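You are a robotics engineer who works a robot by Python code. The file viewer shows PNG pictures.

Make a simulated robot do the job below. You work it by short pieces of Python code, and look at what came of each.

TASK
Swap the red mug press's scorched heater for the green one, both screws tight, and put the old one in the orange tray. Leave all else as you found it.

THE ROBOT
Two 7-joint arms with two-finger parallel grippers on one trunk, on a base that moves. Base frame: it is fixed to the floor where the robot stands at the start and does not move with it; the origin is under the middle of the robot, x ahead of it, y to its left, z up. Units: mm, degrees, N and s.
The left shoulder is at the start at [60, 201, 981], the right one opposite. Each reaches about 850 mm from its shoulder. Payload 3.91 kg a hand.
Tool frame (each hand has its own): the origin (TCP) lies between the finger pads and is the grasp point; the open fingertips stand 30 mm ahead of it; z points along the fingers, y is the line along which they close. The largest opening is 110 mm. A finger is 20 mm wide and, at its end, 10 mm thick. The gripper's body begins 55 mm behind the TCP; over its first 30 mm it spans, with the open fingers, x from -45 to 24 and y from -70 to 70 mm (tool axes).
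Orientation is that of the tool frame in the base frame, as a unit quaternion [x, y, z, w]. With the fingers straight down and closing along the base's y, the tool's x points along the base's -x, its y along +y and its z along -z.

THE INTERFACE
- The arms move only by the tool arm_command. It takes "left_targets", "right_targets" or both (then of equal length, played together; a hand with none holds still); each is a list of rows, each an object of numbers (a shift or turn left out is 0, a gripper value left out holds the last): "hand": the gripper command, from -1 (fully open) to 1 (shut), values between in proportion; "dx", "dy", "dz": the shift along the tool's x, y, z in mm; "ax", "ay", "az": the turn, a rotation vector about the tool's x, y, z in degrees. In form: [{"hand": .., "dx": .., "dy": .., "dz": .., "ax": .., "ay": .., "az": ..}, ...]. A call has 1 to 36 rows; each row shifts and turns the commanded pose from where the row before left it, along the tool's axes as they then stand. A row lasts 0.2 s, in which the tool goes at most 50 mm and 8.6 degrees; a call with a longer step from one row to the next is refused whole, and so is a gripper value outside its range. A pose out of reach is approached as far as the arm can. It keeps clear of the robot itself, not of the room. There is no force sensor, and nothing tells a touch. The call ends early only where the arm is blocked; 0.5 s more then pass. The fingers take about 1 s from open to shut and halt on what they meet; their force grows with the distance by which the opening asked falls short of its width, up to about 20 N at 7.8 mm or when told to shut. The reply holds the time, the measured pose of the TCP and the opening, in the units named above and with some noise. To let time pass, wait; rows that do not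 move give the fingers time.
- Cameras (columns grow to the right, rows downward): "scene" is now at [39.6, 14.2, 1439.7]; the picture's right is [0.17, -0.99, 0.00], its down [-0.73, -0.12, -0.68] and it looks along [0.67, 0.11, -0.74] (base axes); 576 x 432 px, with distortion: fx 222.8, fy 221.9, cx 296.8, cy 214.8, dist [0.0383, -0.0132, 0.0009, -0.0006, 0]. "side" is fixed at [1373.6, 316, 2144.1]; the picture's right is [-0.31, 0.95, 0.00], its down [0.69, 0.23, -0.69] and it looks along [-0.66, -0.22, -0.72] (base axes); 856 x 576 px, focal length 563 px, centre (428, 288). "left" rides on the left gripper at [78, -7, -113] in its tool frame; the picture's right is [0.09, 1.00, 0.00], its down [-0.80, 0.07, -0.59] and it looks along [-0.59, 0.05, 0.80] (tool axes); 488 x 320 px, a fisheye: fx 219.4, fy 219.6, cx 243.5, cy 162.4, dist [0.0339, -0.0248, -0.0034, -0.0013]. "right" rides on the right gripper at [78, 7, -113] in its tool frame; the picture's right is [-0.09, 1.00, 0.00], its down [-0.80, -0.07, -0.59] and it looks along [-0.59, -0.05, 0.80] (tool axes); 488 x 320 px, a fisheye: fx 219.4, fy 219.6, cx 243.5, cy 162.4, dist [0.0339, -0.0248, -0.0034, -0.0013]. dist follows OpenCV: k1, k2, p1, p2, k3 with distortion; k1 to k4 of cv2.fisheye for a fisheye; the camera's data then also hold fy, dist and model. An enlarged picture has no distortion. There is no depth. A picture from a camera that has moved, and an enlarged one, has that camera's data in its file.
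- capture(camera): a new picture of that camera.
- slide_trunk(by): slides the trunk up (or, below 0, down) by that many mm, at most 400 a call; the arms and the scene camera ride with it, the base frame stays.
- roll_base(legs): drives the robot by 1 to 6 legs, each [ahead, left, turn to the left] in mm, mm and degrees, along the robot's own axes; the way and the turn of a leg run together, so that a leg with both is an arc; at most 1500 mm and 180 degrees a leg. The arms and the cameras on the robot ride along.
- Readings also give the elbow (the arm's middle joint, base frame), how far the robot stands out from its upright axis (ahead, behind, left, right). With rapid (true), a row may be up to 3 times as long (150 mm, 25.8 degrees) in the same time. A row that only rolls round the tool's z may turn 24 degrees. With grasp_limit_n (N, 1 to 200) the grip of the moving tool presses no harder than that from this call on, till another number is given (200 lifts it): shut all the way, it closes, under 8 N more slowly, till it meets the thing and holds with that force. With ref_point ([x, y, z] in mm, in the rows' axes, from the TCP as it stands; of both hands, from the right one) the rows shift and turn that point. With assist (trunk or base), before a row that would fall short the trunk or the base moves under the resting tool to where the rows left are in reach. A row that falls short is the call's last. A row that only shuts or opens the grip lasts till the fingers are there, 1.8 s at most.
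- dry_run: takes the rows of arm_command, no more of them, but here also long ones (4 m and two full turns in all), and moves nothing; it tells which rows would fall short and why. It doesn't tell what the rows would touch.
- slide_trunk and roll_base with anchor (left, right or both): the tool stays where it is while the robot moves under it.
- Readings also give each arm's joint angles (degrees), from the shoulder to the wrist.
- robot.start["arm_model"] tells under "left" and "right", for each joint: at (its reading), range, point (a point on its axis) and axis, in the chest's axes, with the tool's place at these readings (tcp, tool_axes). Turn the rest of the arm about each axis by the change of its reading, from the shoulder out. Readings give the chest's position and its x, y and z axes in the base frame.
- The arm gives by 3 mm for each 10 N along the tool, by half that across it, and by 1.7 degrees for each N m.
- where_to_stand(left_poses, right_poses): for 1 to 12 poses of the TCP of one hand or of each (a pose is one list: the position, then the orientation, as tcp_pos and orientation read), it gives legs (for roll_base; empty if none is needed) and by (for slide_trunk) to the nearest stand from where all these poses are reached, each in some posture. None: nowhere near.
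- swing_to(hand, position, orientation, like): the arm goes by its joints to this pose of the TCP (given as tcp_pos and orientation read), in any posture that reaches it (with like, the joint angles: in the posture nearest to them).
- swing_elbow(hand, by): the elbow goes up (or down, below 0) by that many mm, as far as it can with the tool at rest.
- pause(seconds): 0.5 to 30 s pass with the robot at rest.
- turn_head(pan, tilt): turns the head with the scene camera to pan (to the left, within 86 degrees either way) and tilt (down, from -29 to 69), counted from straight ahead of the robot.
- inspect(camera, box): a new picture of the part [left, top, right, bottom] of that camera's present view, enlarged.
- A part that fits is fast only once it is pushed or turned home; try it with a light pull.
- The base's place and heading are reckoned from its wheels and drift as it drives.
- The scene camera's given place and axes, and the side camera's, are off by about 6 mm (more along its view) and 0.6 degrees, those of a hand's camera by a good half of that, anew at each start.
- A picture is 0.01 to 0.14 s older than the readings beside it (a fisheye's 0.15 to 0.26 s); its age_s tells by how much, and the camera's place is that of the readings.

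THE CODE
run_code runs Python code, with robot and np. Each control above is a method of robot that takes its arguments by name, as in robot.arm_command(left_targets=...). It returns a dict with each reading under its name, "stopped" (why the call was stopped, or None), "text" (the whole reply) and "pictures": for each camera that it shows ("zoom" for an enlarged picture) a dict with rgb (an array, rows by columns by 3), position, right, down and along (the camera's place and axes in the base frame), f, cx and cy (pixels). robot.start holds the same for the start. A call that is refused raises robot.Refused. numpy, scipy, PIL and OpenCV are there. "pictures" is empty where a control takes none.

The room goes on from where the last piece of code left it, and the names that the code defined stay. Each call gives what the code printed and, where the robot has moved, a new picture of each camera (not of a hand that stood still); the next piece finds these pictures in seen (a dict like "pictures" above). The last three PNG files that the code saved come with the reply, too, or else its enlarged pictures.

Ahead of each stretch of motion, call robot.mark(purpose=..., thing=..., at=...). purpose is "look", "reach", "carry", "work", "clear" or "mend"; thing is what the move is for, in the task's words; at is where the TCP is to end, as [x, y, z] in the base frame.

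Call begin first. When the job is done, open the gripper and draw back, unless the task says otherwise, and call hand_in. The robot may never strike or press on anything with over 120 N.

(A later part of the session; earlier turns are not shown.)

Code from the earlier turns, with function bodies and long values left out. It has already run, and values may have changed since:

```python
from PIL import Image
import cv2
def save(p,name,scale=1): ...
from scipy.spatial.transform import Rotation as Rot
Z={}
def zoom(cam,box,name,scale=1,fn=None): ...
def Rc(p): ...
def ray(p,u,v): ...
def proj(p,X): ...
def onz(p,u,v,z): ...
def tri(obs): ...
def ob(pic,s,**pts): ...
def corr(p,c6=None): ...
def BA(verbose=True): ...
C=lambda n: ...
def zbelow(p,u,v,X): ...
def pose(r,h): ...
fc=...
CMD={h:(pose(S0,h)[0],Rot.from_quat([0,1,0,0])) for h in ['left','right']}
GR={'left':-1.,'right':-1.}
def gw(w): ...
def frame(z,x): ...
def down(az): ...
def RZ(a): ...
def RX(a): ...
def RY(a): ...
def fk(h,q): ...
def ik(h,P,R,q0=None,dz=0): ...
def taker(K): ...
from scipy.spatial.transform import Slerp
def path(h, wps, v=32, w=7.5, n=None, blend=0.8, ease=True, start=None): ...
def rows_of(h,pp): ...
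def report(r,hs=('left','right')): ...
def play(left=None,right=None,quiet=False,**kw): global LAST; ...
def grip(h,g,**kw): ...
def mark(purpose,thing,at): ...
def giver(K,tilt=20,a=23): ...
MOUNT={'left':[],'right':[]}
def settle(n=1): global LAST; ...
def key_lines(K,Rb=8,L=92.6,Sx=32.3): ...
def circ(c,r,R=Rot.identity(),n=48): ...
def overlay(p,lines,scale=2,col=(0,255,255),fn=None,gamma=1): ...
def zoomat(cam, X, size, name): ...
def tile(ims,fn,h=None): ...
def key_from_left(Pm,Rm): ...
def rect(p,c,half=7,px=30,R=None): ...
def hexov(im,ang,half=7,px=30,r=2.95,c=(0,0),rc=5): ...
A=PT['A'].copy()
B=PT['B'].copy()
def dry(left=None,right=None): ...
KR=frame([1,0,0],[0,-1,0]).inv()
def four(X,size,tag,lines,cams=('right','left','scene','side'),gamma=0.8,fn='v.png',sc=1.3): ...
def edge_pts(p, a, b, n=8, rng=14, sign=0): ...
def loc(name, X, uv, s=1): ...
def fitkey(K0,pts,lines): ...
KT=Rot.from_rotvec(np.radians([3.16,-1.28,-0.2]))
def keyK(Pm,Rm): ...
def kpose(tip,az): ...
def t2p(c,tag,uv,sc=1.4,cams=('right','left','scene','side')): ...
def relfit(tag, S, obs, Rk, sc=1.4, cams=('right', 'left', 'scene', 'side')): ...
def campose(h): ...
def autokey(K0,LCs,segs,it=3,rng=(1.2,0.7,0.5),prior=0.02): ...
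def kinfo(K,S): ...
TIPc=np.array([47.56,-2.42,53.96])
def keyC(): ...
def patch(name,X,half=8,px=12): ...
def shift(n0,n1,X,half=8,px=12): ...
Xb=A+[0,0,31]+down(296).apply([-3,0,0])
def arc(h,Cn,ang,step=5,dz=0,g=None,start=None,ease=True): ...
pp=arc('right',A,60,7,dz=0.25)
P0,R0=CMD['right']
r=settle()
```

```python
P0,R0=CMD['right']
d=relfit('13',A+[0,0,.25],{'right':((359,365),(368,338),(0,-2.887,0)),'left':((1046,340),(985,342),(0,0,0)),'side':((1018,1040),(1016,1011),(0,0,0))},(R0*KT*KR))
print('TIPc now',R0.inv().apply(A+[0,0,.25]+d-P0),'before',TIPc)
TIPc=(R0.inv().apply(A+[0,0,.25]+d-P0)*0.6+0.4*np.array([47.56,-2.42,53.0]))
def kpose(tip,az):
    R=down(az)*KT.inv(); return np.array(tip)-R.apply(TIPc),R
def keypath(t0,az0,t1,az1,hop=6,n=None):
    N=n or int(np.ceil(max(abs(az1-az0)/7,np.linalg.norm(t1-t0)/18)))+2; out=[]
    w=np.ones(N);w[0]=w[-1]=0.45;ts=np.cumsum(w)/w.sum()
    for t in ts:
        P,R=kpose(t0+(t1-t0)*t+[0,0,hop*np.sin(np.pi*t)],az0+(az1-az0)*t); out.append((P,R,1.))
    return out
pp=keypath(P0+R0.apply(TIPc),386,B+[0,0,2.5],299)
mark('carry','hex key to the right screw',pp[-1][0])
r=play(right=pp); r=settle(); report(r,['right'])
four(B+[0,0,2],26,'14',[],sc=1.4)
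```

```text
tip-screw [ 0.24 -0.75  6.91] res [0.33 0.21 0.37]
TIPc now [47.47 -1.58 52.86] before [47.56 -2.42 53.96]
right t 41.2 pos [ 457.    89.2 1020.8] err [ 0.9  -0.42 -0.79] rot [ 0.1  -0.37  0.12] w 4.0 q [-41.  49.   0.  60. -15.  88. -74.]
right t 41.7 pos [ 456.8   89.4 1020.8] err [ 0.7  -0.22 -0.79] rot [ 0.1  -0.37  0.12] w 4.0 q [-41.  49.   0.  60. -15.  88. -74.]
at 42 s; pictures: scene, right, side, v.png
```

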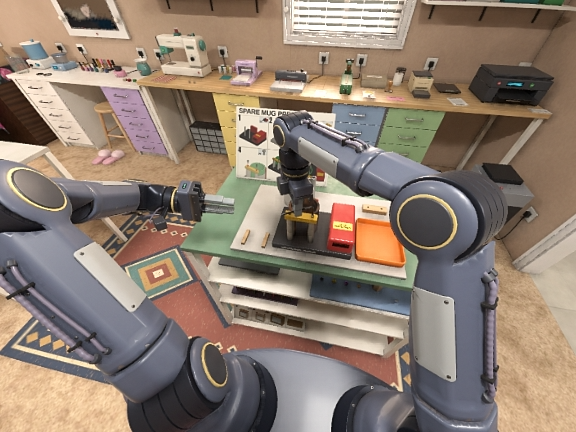

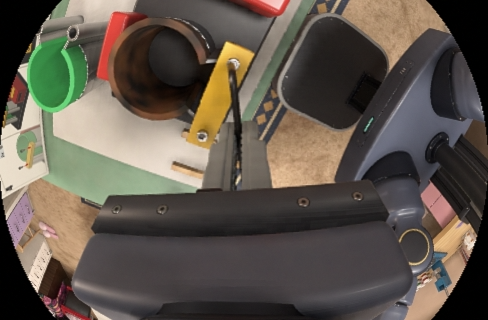

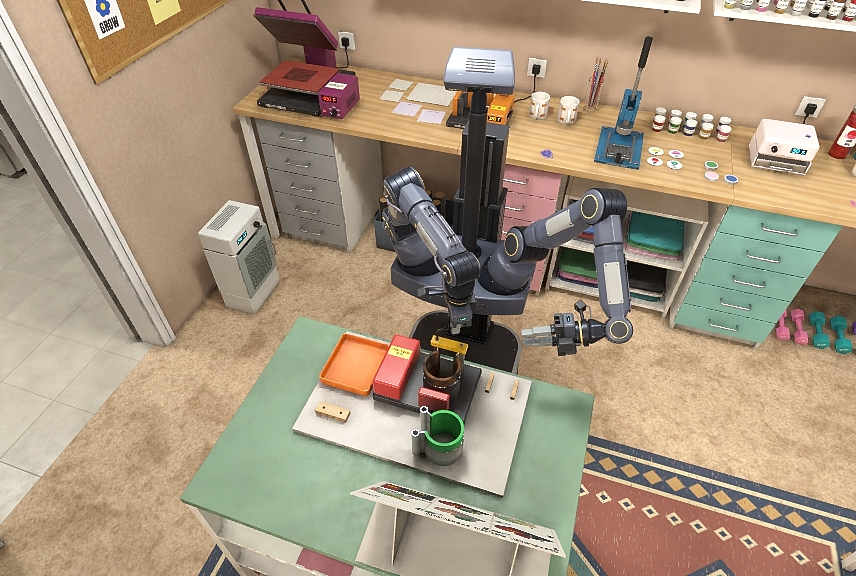

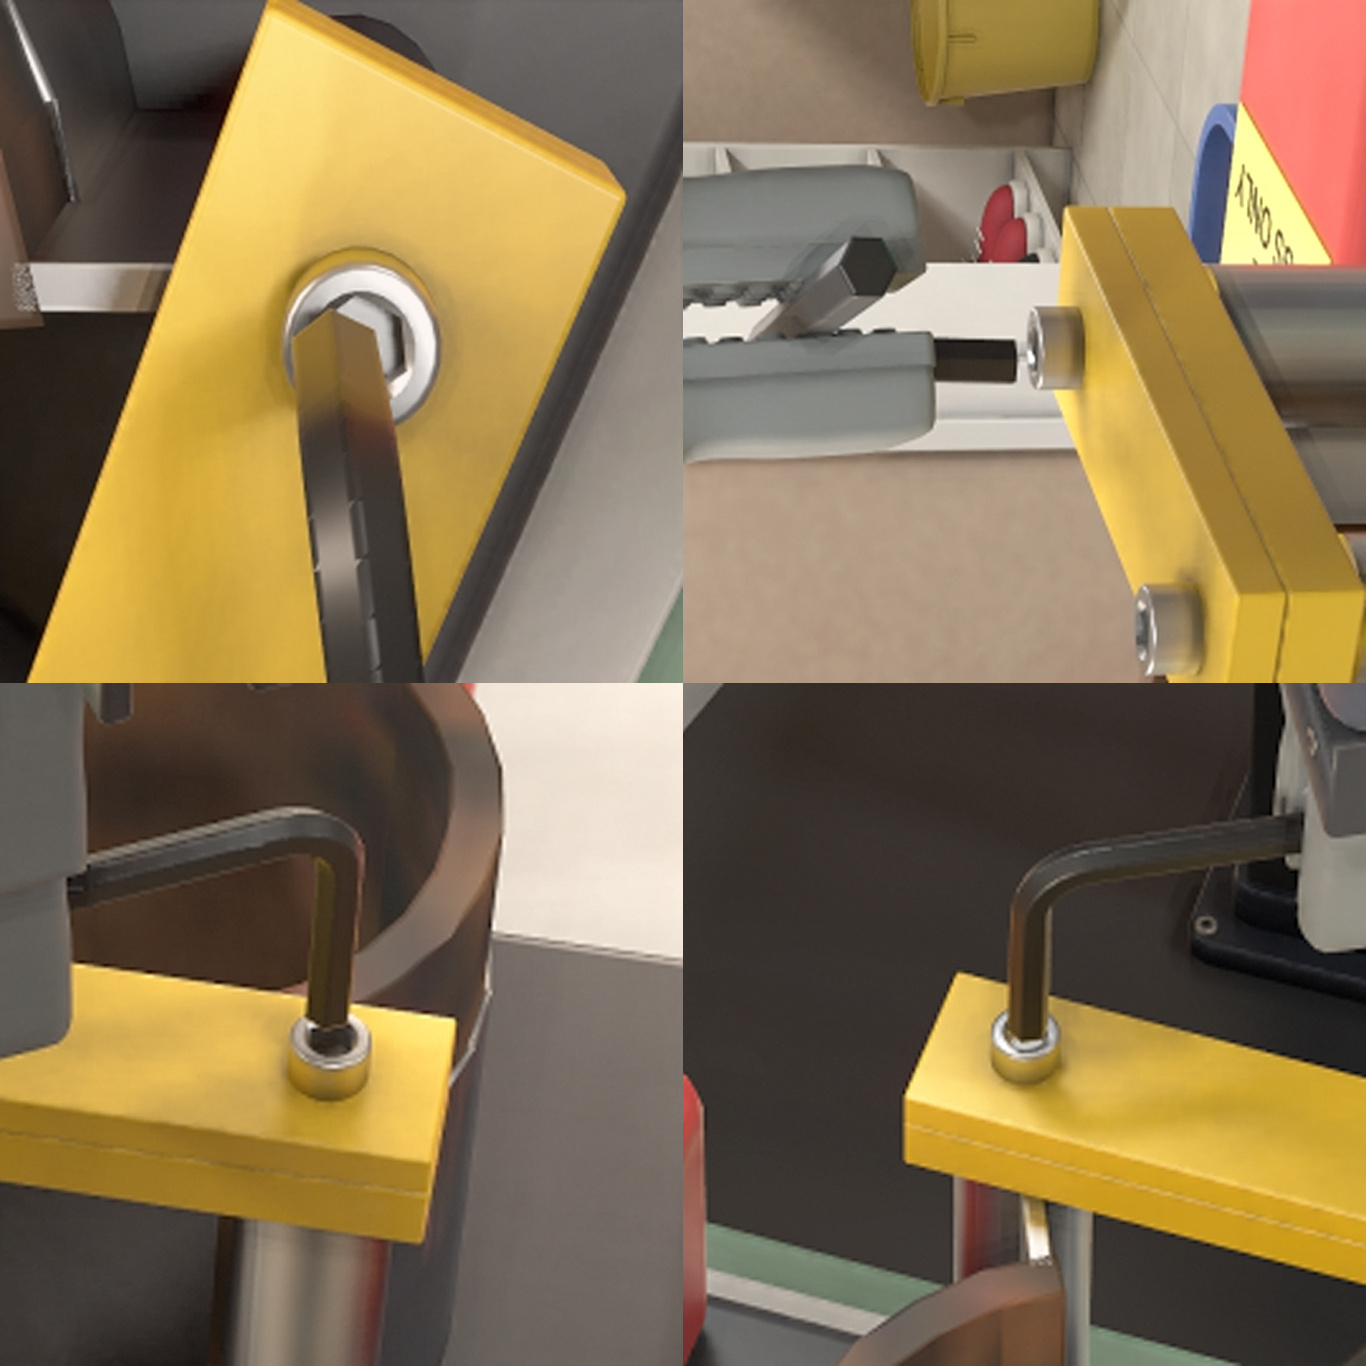

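```python
P0,R0=CMD['right']
d=relfit('14',B,{'right':((362,345),(333,308),(0,-2.887,0)),'left':((1036,348),(1015,360),(0,0,0)),'scene':((329,1041),(328,1014),(0,0,0)),'side':((1026,1035),(1027,1025),(0,0,0))},(R0*KT*KR))
print('TIPc now',R0.inv().apply(B+d-P0))
def sink(S,d,tw=7,depth=3.5):
    P0,R0=CMD['right'];P1=P0-[d[0],d[1],0];h=d[2]
    pp=[(P1+[0,0,-0.2*h],R0,1),(P1+[0,0,-0.5*h],R0,1),(P1+[0,0,-h-0.3],R0,1),(P1+[0,0,-h-1.3],R0,1)]
    return pp+arc('right',S,tw,abs(tw)/3+.01,dz=-(depth-1.3),start=pp[-1][:2],ease=False)
pp=sink(B,d)
mark('work','hex key into the right screw',pp[-1][0])
r=play(right=pp); r=settle(); report(r,['right'])
four(B+[0,0,2],26,'15',[],sc=1.4)
Xb=B+[0,0,31]+down(299).apply([-3,0,0])
for c in ['scene','side']: print(c,shift(c+'14',c+'15',Xb+[0,0,2],4))
```

```text
tip-screw [1.12 0.72 3.06] res [0.17 0.22 0.32 0.55]
TIPc now [47.43 -3.22 52.28]
right t 43.4 pos [ 451.9   86.4 1015.6] err [1.92 0.71 0.57] rot [ 0.08 -0.25 -0.21] w 4.0 q [-42.  48.  -0.  63. -15.  86. -81.]
right t 43.9 pos [ 451.9   86.4 1015.6] err [1.92 0.71 0.57] rot [ 0.08 -0.25 -0.21] w 4.0 q [-42.  48.  -0.  63. -15.  87. -81.]
scene (array([-3.47, -0.58, -3.55]), array([-0.71, -0.05,  0.7 ]), 0.7853034734725952)
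side (array([ 2.06,  0.75, -1.8 ]), array([0.61, 0.18, 0.77]), 0.9127688407897949)
at 44 s; pictures: scene, right, side, v.png
```

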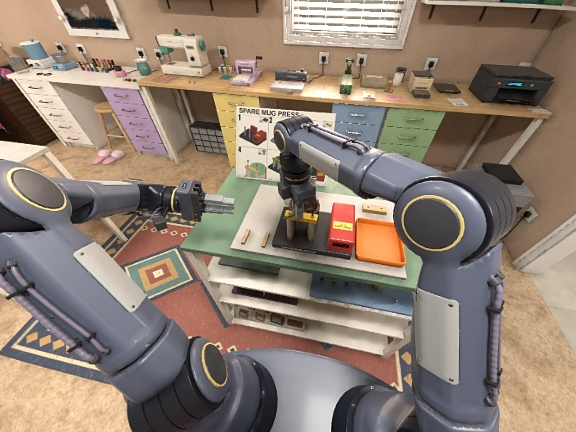

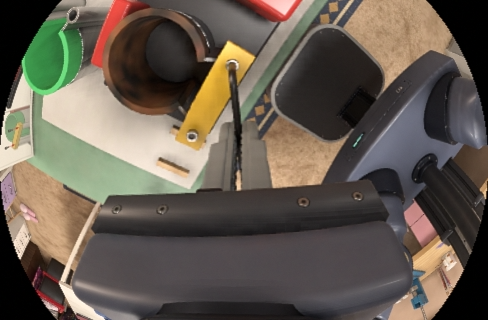

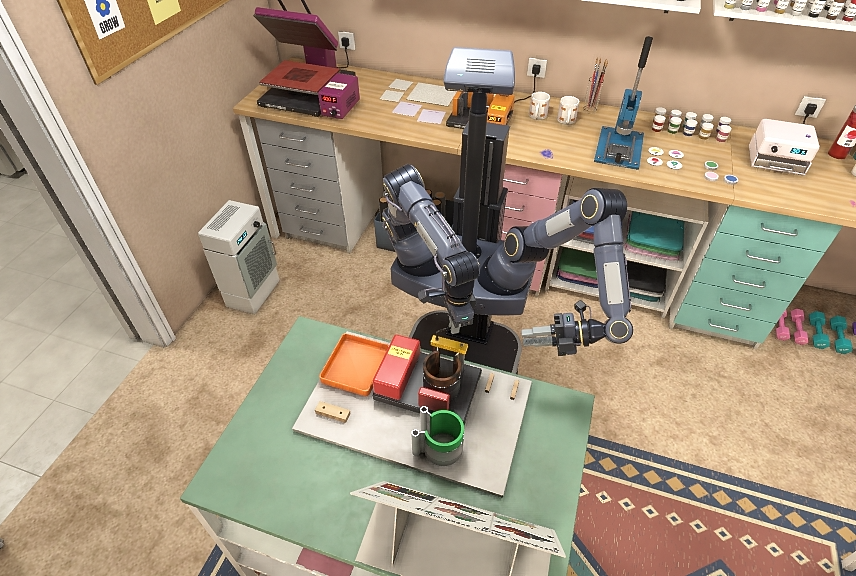

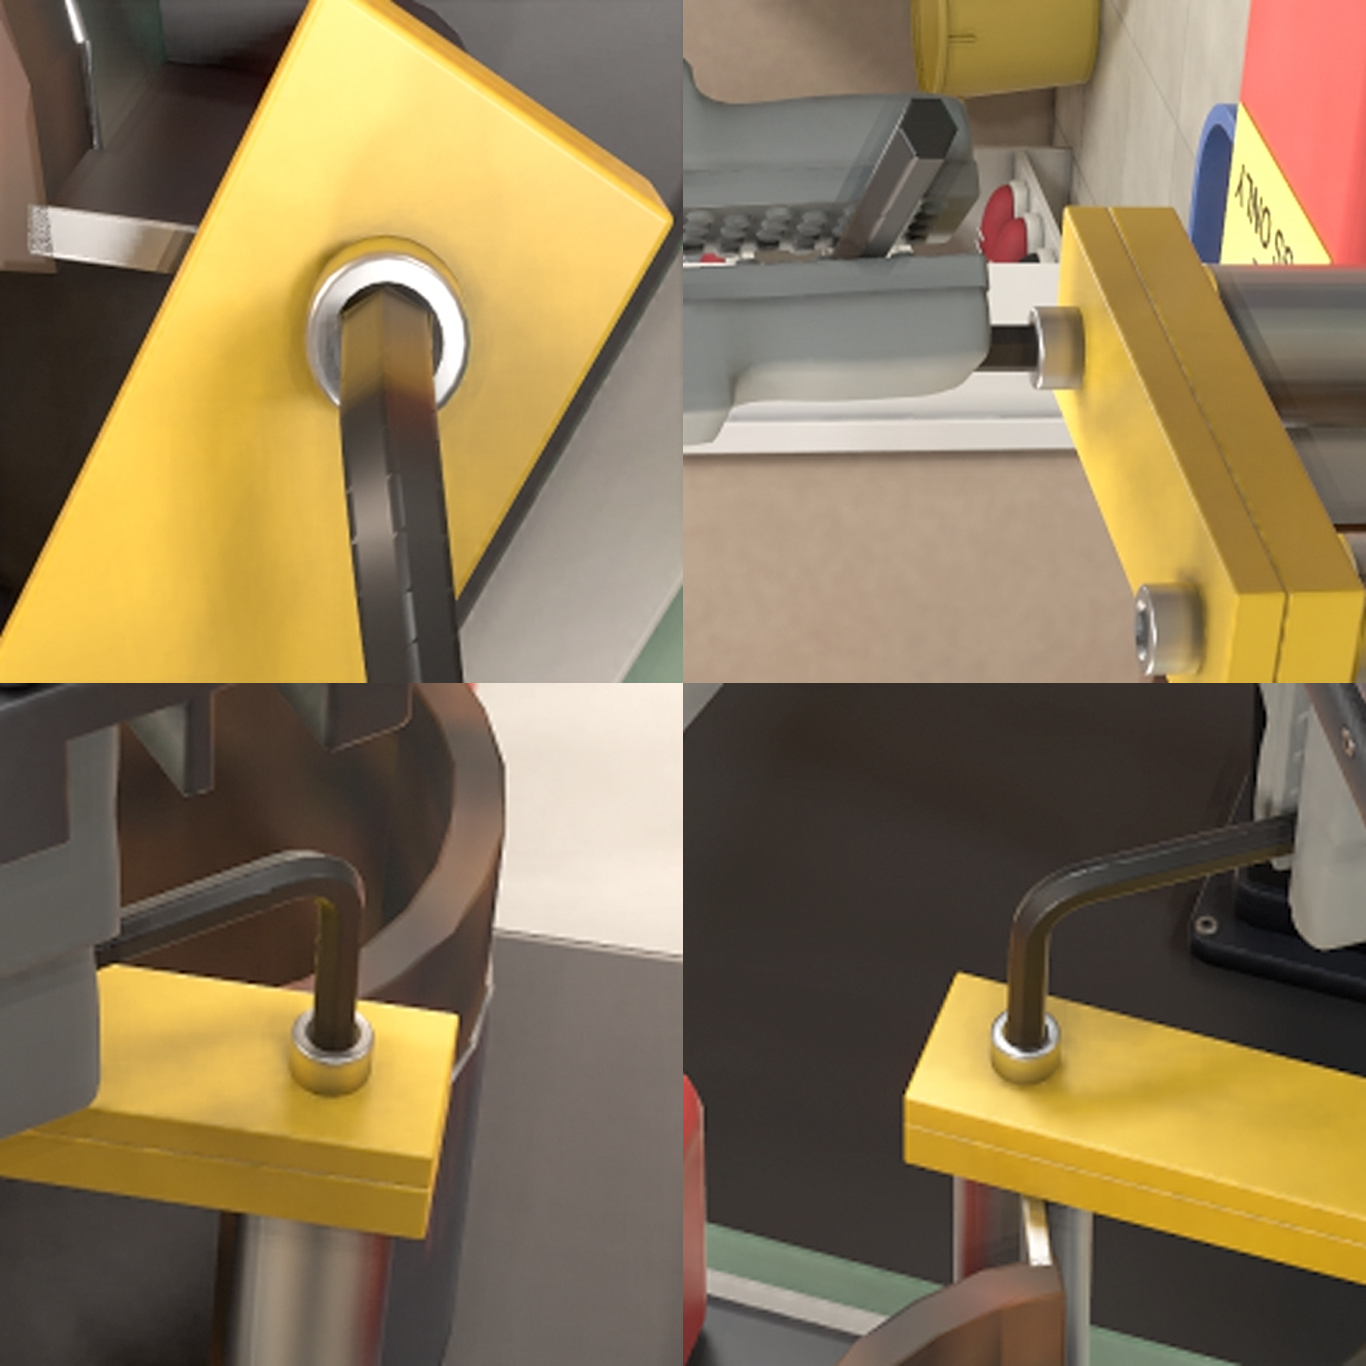

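```python
def handview(name,u0=-0.11,u1=0.03,v0=-0.56,v1=-0.33,f=2500):
    p=Z[name];U,V=np.meshgrid(np.arange(u0,u1,1/f),np.arange(v0,v1,1/f))
    im=cv2.remap(p['rgb'],(U*p['f']+p['cx']-.5).astype(np.float32),(V*p['f']+p['cy']-.5).astype(np.float32),cv2.INTER_CUBIC).copy()
    for x in range(0,im.shape[1],25): im[::5,x]=(0,255,255)
    return im
tile([handview('right'+t,-0.09,-0.01) for t in ['7','9','10','11','12','13','14','15']],'a.png')
```

```text
at 44 s; pictures: a.png
```

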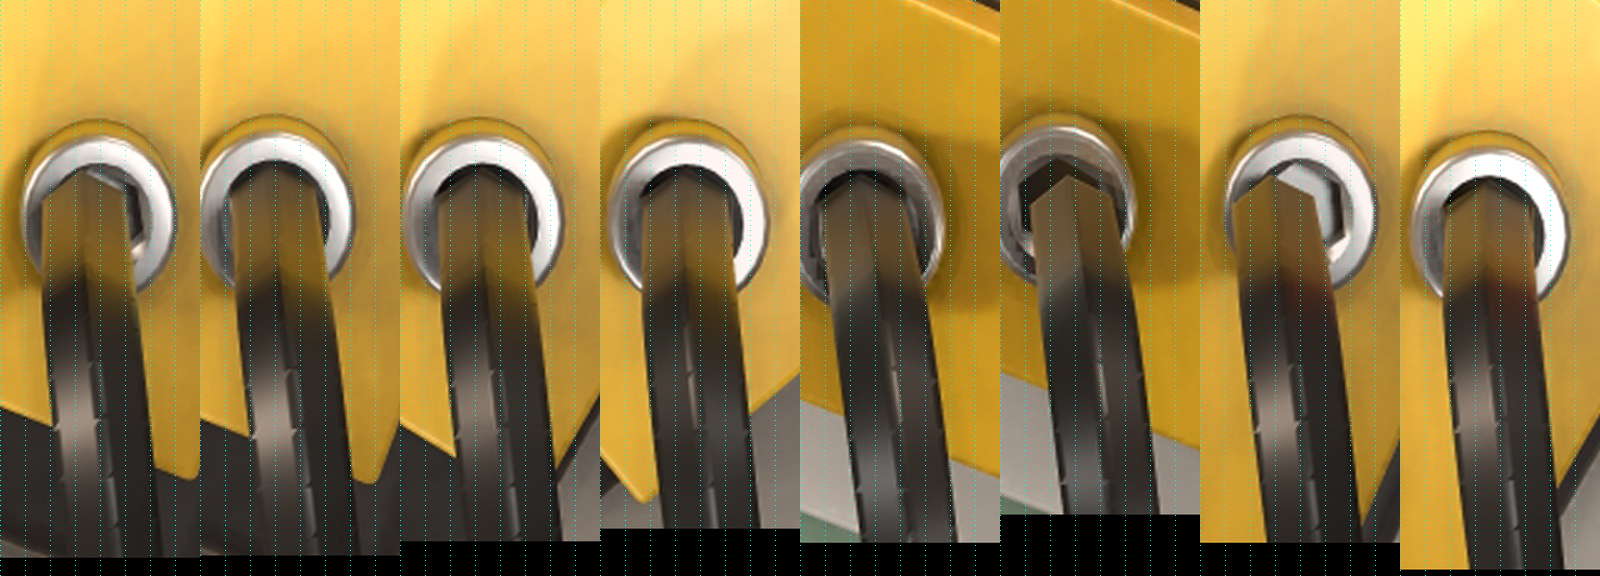

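```python
pp=arc('right',B,83,7,dz=0.25)
mark('work','loosen the right screw',pp[-1][0])
r=play(right=pp)
P0,R0=CMD['right']
mark('clear','hex key out of the right screw',P0+[0,0,14])
r=play(right=[(P0+[0,0,z],R0,1) for z in (1.5,4,8,12,14)]); r=settle(); report(r,['right'])
four(B+[0,0,4],26,'16',[],sc=1.4)
for az in [10,20,180,340,350]: print(az,ik('left',A+[0,0,25],down(az),q0=[-8,30,0,78,-20,85,190-az]),ik('left',B+[0,0,25],down(az),q0=[-8,30,0,78,-20,85,190-az]))
```

```text
right t 47.0 pos [ 437.3   22.9 1015. ] err [ 1.01  0.13 -0.28] rot [0.1  0.   0.53] w 4.0 q [ -27.   37.   17.   79.  -28.   81. -159.]
right t 48.2 pos [ 437.5   22.1 1028.3] err [ 1.21 -0.67 -0.98] rot [ 0.02 -0.14  0.05] w 4.0 q [ -28.   36.   18.   78.  -28.   83. -159.]
right t 48.7 pos [ 437.5   22.1 1028.1] err [ 1.21 -0.67 -1.18] rot [ 0.02 -0.14  0.05] w 4.0 q [ -28.   36.   18.   78.  -28.   83. -159.]
10 (array([-62.,  59., -85.,  83.,  40.,  83., 172.]), 0.0) (array([-66.,  75., -98.,  79.,  57.,  95., 172.]), 0.0)
20 (array([ -61.,   73., -101.,   83.,   56.,   94.,  172.]), 0.0) (array([ -59.,   94., -124.,   80.,   80.,  115.,  172.]), 5.6)
180 (array([-18.,  30.,   2.,  83., -20.,  75.,  27.]), 0.0) (array([-25.,  36.,   3.,  79., -20.,  76.,  34.]), 0.0)
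340 (array([ -13.,   31.,   10.,   83.,  -24.,   76., -170.]), 0.0) (array([ -20.,   36.,   11.,   79.,  -24.,   78., -163.]), 0.0)
350 (array([ -16.,   30.,    6.,   83.,  -22.,   76., -162.]), 0.0) (array([ -23.,   36.,    7.,   79.,  -22.,   77., -154.]), 0.0)
at 49 s; pictures: scene, right, side, v.png
```

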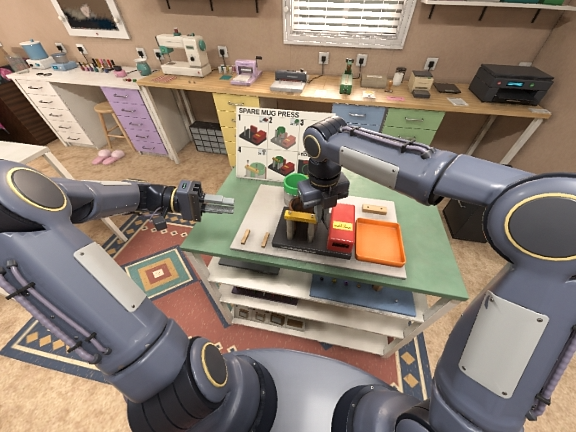

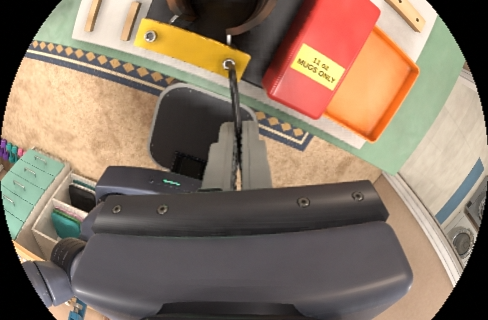

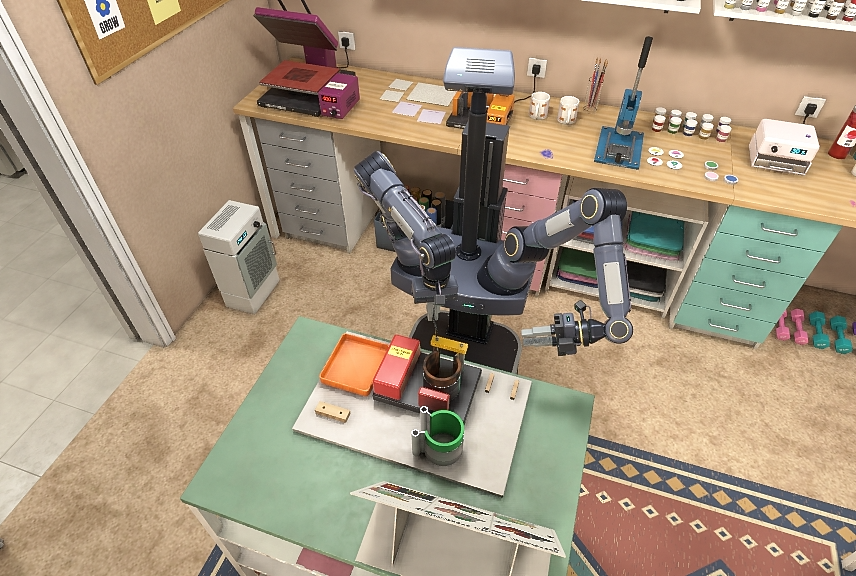

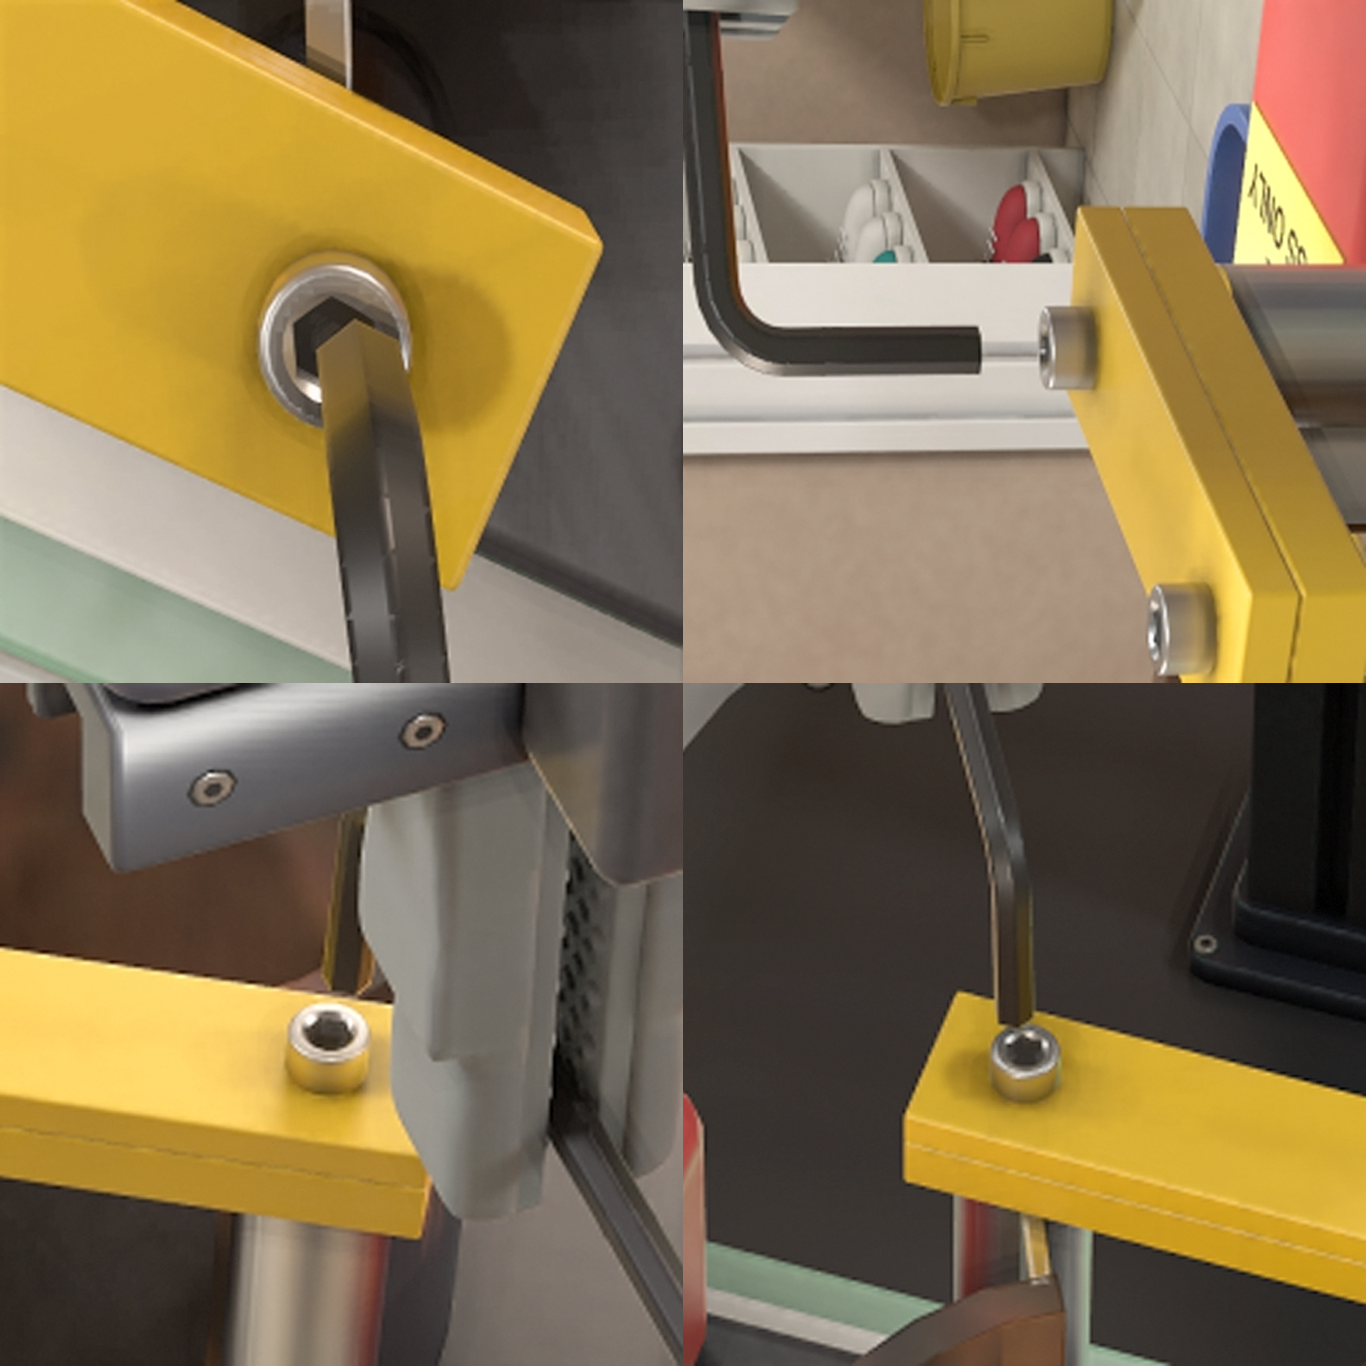

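```python
P0,R0=CMD['right']
zr=np.array([0.52,0.742,-0.423]); Rpk=frame(zr,[0.82,-0.57,0]); Ppk=np.array([355,-105,1028.])
pr=path('right',[(P0+[-8,-12,18],R0,1,15),(Ppk,Rpk,1)],v=22,w=6.5)
P1,R1=CMD['left']
PA=A+[0,0,34.3]-np.array([1.0,0.3,-1.0]); RA=down(90)
pl=[(P1,R1,GR['left'])]*2+path('left',[(PA+[0,25,40],Slerp([0,1],Rot.concatenate([R1,RA]))(0.85),gw(22)),(PA+[0,0,12],RA,gw(20),16),(PA,RA,gw(20),10)],v=22,w=7.2)
print(len(pl),len(pr))
if dry(pl,pr):
    mark('reach','left screw',PA)
    r=play(pl,pr); r=settle(); report(r)
    four(A+[0,0,2],26,'17',[circ(A+[0,0,.25],5)],sc=1.4)
```

```text
22 17
every row is in reach
left t 56.3 pos [ 480.   114.  1000.4] err [ 1.46 -0.08 -1.82] rot [ 0.08 -0.08 -0.32] w 20.2 q [-11.  30.  13.  82. -25.  78. -60.]
right t 56.3 pos [ 356.6 -104.5 1027.8] err [ 1.6  0.5 -0.2] rot [ 0.16 -0.25  0.31] w 4.0 q [  94.   34.  113.  136.  -17.   16. -127.]
left t 56.8 pos [ 479.9  114.  1000.3] err [ 1.36 -0.08 -1.92] rot [ 0.08 -0.08 -0.32] w 20.2 q [-11.  30.  13.  82. -25.  78. -60.]
right t 56.8 pos [ 356.5 -104.6 1027.9] err [ 1.5  0.4 -0.1] rot [ 0.   -0.2   0.32] w 4.0 q [  94.   34.  113.  136.  -17.   16. -127.]
at 57 s; pictures: scene, right, left, side, v.png
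```

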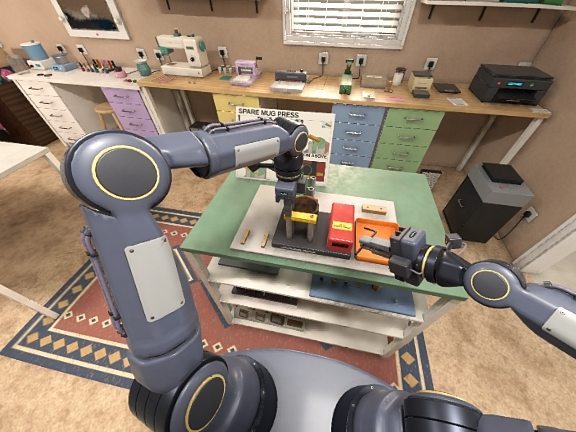

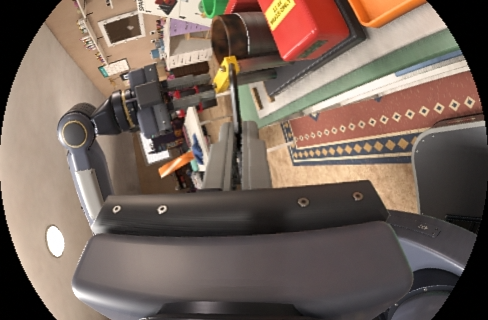

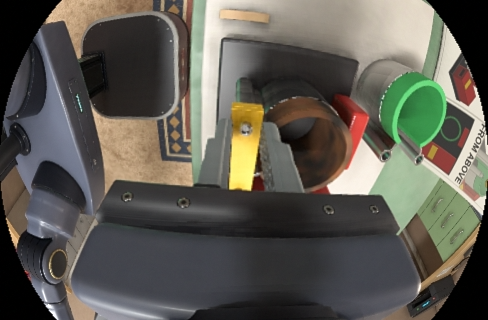

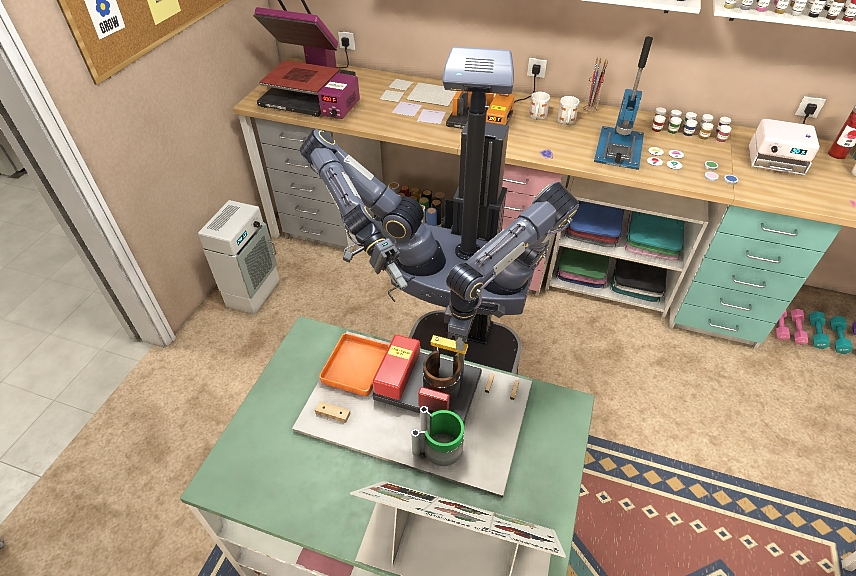

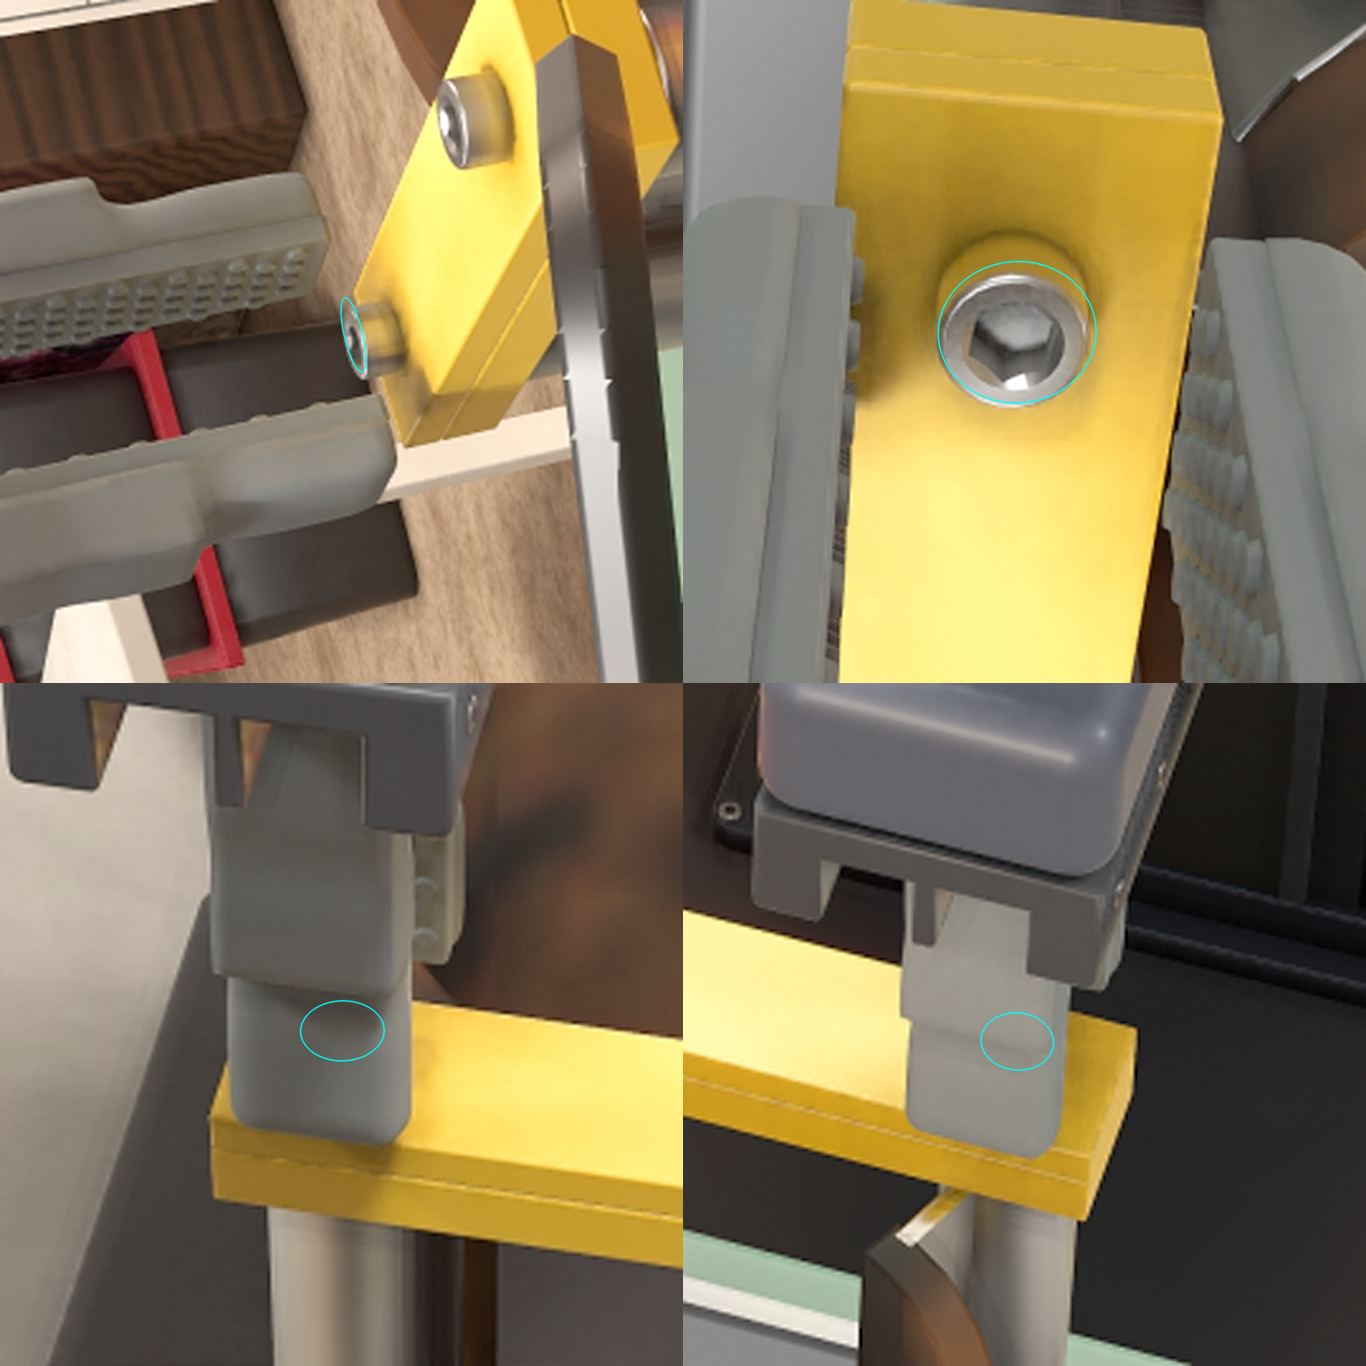

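```python
def fing(P,R,w):
    ls=[]
    for s in (-1,1):
        y=s*(w/2+0.7); ls.append(P+R.apply([(10,y,10),(10,y,30),(-10,y,30),(-10,y,10)])); y=s*(w/2+10); ls.append(P+R.apply([(10,y,10),(10,y,30),(-10,y,30),(-10,y,10)]))
    return ls
# camera in the tool frame
def camtool(h,p):
    t=np.mean([m[0] for m in MOUNT[h]],0);Rm_=Rot.concatenate([m[1] for m in MOUNT[h]]).mean().as_matrix()
    q=dict(p);q['position']=t;q['right'],q['down'],q['along']=Rm_.T;q['cam']=h;return corr(q)
def tray_(h,name,uv): return ray(camtool(h,Z[name]),*uv)
def atz(od,z): o,d=od; return o+d*(z-o[2])/d[2]
for n,h,X,u,v in fc: print(X,atz(tray_(h,n,(u,v)),30))
print([atz(tray_('left','left17',t2p('left','17',uv)),30) for uv in [(853,208),(1213,238)]])
print([atz(tray_('left','left17',t2p('left','17',(1016,340))),z) for z in (32,33,34,35)])
pr_=loc('right17',A+[0,0,.25],t2p('right','17',(354,341)))
P,R=CMD['left']; Pe=A+[0,0,33.5]
tile([overlay(pr_,fing(Pe,R,20.2),2)],'a.png')
```

```text
(10, -55, 30) [  9.87 -55.8   30.  ]
(-10, -55, 30) [ -8.76 -55.65  30.  ]
(10, 55, 30) [ 9.77 54.31 30.  ]
(-10, 55, 30) [-9.76 54.77 30.  ]
(10, -55, 30) [  9.3  -54.65  30.  ]
(-10, -55, 30) [ -9.77 -54.66  30.  ]
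(10, 55, 30) [ 9.56 56.31 30.  ]
(-10, 55, 30) [-9.39 56.24 30.  ]
[array([  9.96, -11.57,  30.  ]), array([ 9.92, 10.27, 30.  ])]
[array([ 0.96, -0.78, 32.  ]), array([ 0.44, -0.71, 33.  ]), array([-0.09, -0.63, 34.  ]), array([-0.61, -0.56, 35.  ])]
at 57 s; pictures: a.png
```

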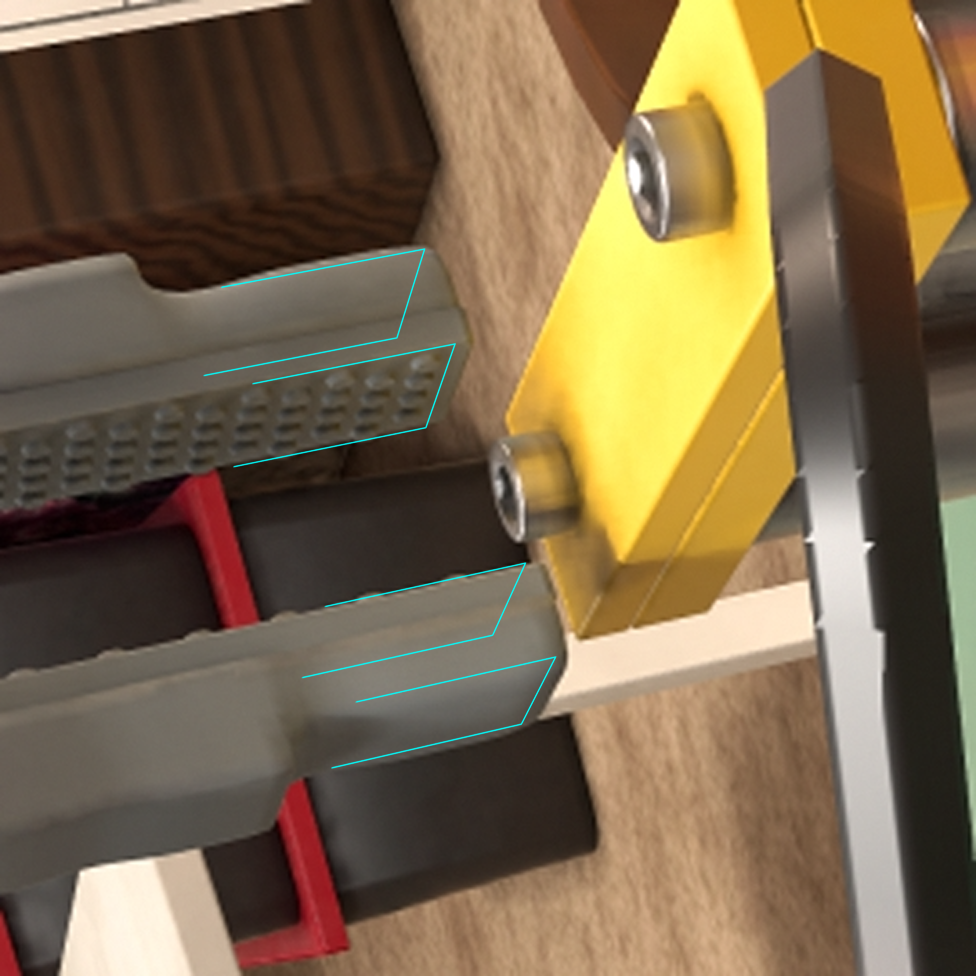

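```python
def roll(h,ang,dz=0,g=None,step=23,start=None):
    P0,R0=start or CMD[h]; n=int(np.ceil(abs(ang)/step))+1; w=np.ones(n); w[0]=w[-1]=0.5
    ts=np.cumsum(w)/w.sum()
    return [(P0+[0,0,dz*t],RZ(ang*t)*R0,GR[h] if g is None else g) for t in ts]
P0,R0=CMD['left']; P1=P0+[0,0.5,-6.5]
mark('reach','left screw',P1)
r=play(left=path('left',[(P1,R0,gw(16))],n=3))
r=grip('left',1.0)
zoomat('right',A+[0,0,2],26,'t0')
mark('work','unscrew the left screw',P1)
pp=roll('left',222,dz=0.6)
try: r=play(left=pp)
except robot.Refused as e:
    print('refused',e); r=play(left=roll('left',222))
print(r['text'].split('left joints allow')[1][:70] if 'left joints allow' in r['text'] else '')
r=settle(); report(r,['left'])
four(A+[0,0,2],26,'18',[],sc=1.4)
```

```text
left t 57.7 pos [479.2 114.5 993.2] err [ 0.66 -0.08 -2.52] rot [ 0.16 -0.16 -0.32] w 16.3 q [-11.  31.  13.  83. -26.  77. -59.]
left t 58.7 pos [479.3 114.2 993.4] err [ 0.76 -0.38 -2.32] rot [ 0.    0.32 -0.16] w 8.6 q [-11.  31.  13.  83. -26.  77. -60.]
left t 61.5 pos [479.4 114.8 994.3] err [ 0.86  0.22 -2.02] rot [ 0.1  -0.05  0.2 ] w 8.6 q [-40.  33. -31.  83.  -3.  73. 146.]
 a turn about the tool's z of: [350.0, -70.0]
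trunk travel left (down,
left t 62.0 pos [479.4 114.8 994.3] err [ 0.86  0.22 -2.02] rot [ 0.1  -0.05  0.2 ] w 8.6 q [-40.  33. -31.  83.  -3.  73. 146.]
at 62 s; pictures: scene, left, side, v.png
```

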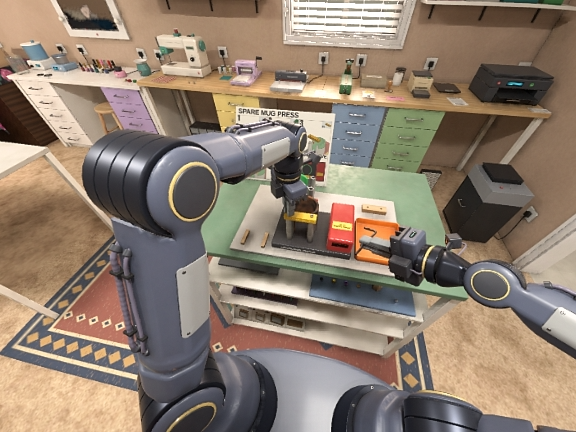

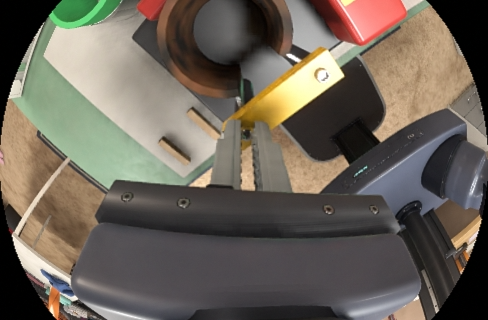

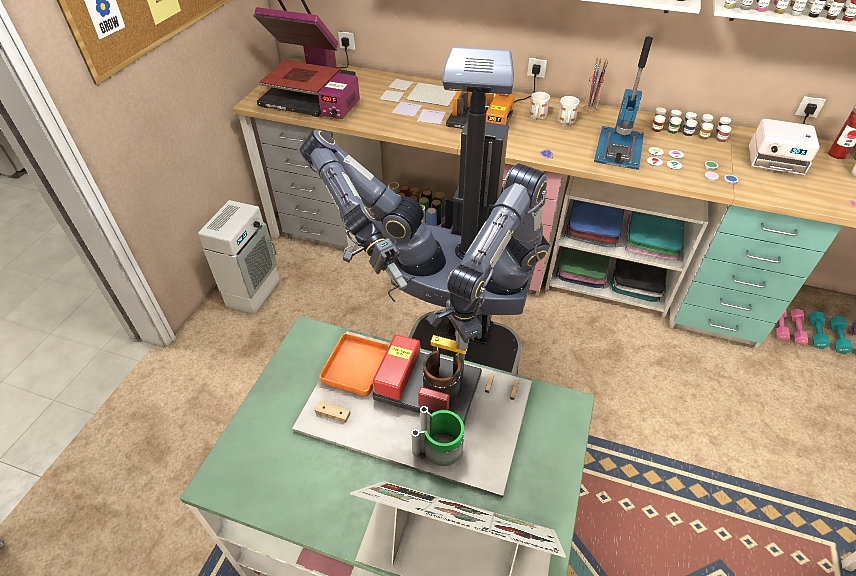

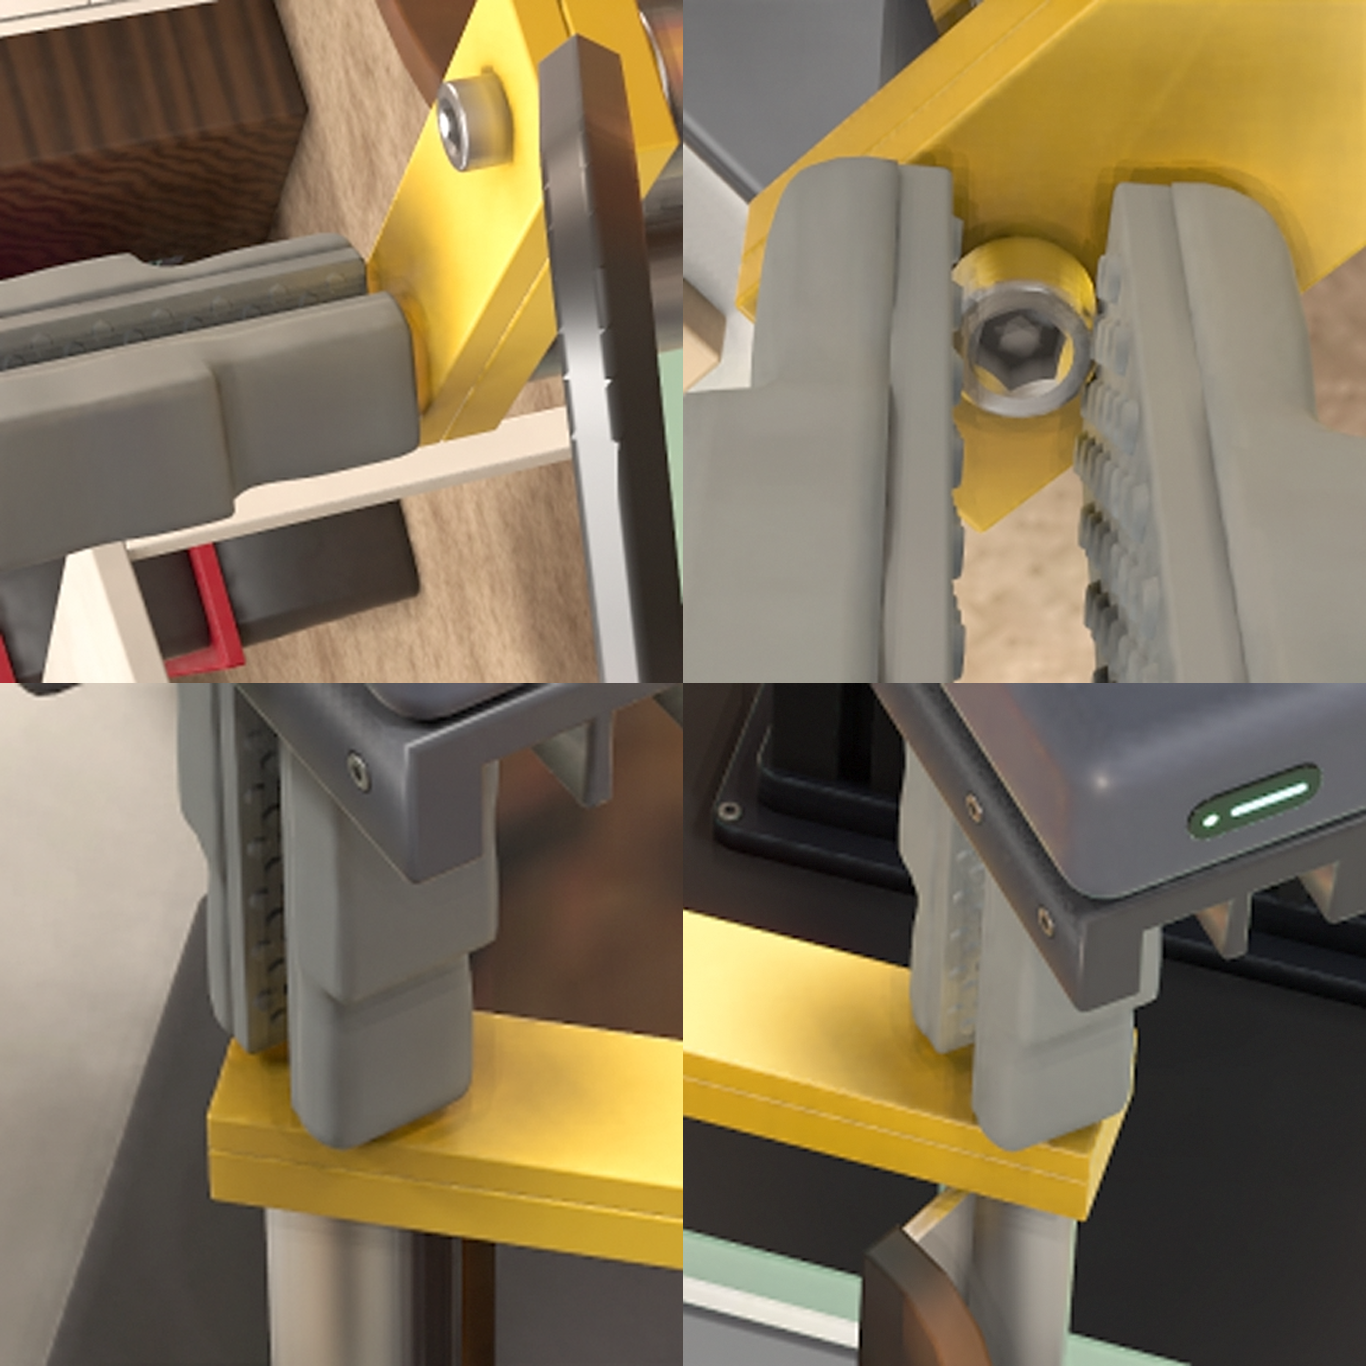

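```python
TURN={'A':90+222,'B':90}; VIEWS=[]
def snap(tag=''):
    p=robot.inspect(camera='left',box=[222,106,270,154])['pictures']['zoom'];p['cam']='left';Z['h%d'%len(VIEWS)]=p
    im=cv2.resize(p['rgb'],(390,390),interpolation=cv2.INTER_AREA).copy();cv2.putText(im,tag,(5,20),0,0.6,(255,0,0),2)
    im[::26,::3]=(0,255,255);VIEWS.append(im)
def show(n,fn='h.png'):
    v=VIEWS[-n:]; v=v+[0*v[0]]*((-len(v))%4); Image.fromarray(np.vstack([np.hstack(v[i:i+4]) for i in range(0,len(v),4)])).save(fn)
def cycle(name,ang,pitch=1.0,back=None):
    r=grip('left',gw(16),quiet=True)
    r=play(left=roll('left',-ang if back is None else back),quiet=True); snap('%s %d open'%(name,TURN[name]))
    if r['stopped']: return False
    r=grip('left',1.0,quiet=True); w0=r['left_grip_width']
    r=play(left=roll('left',ang,dz=pitch*ang/360),quiet=True); TURN[name]+=ang; snap('%s %d'%(name,TURN[name]))
    P,R=pose(r,'left'); print(name,TURN[name],'t',r['time'],'w',w0,r['left_grip_width'],'err',P-CMD['left'][0],np.degrees((R*CMD['left'][1].inv()).as_rotvec()),'z',CMD['left'][0][2].round(2),r['left_joint angles'][-1])
    return not r['stopped']
snap('A 312')
for i in range(3):
    mark('work','unscrew the left screw',CMD['left'][0]+[0,0,0.9])
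    if not cycle('A',320): break
show(7)
```

```text
A 632 t 70.3 w 9.1 8.6 err [ 0.86  0.52 -1.01] [-0.27  0.24 -0.01] z 997.21 145.2
A 952 t 78.9 w 8.7 8.7 err [ 1.06 -0.78  0.  ] [-0.2  -0.16  0.35] z 998.1 146.4
A 1272 t 86.9 w 8.2 7.8 err [ 1.76 -0.58  1.31] [-0.15 -0.06  0.2 ] z 998.99 146.0
at 87 s; pictures: scene, left, side, h.png
```

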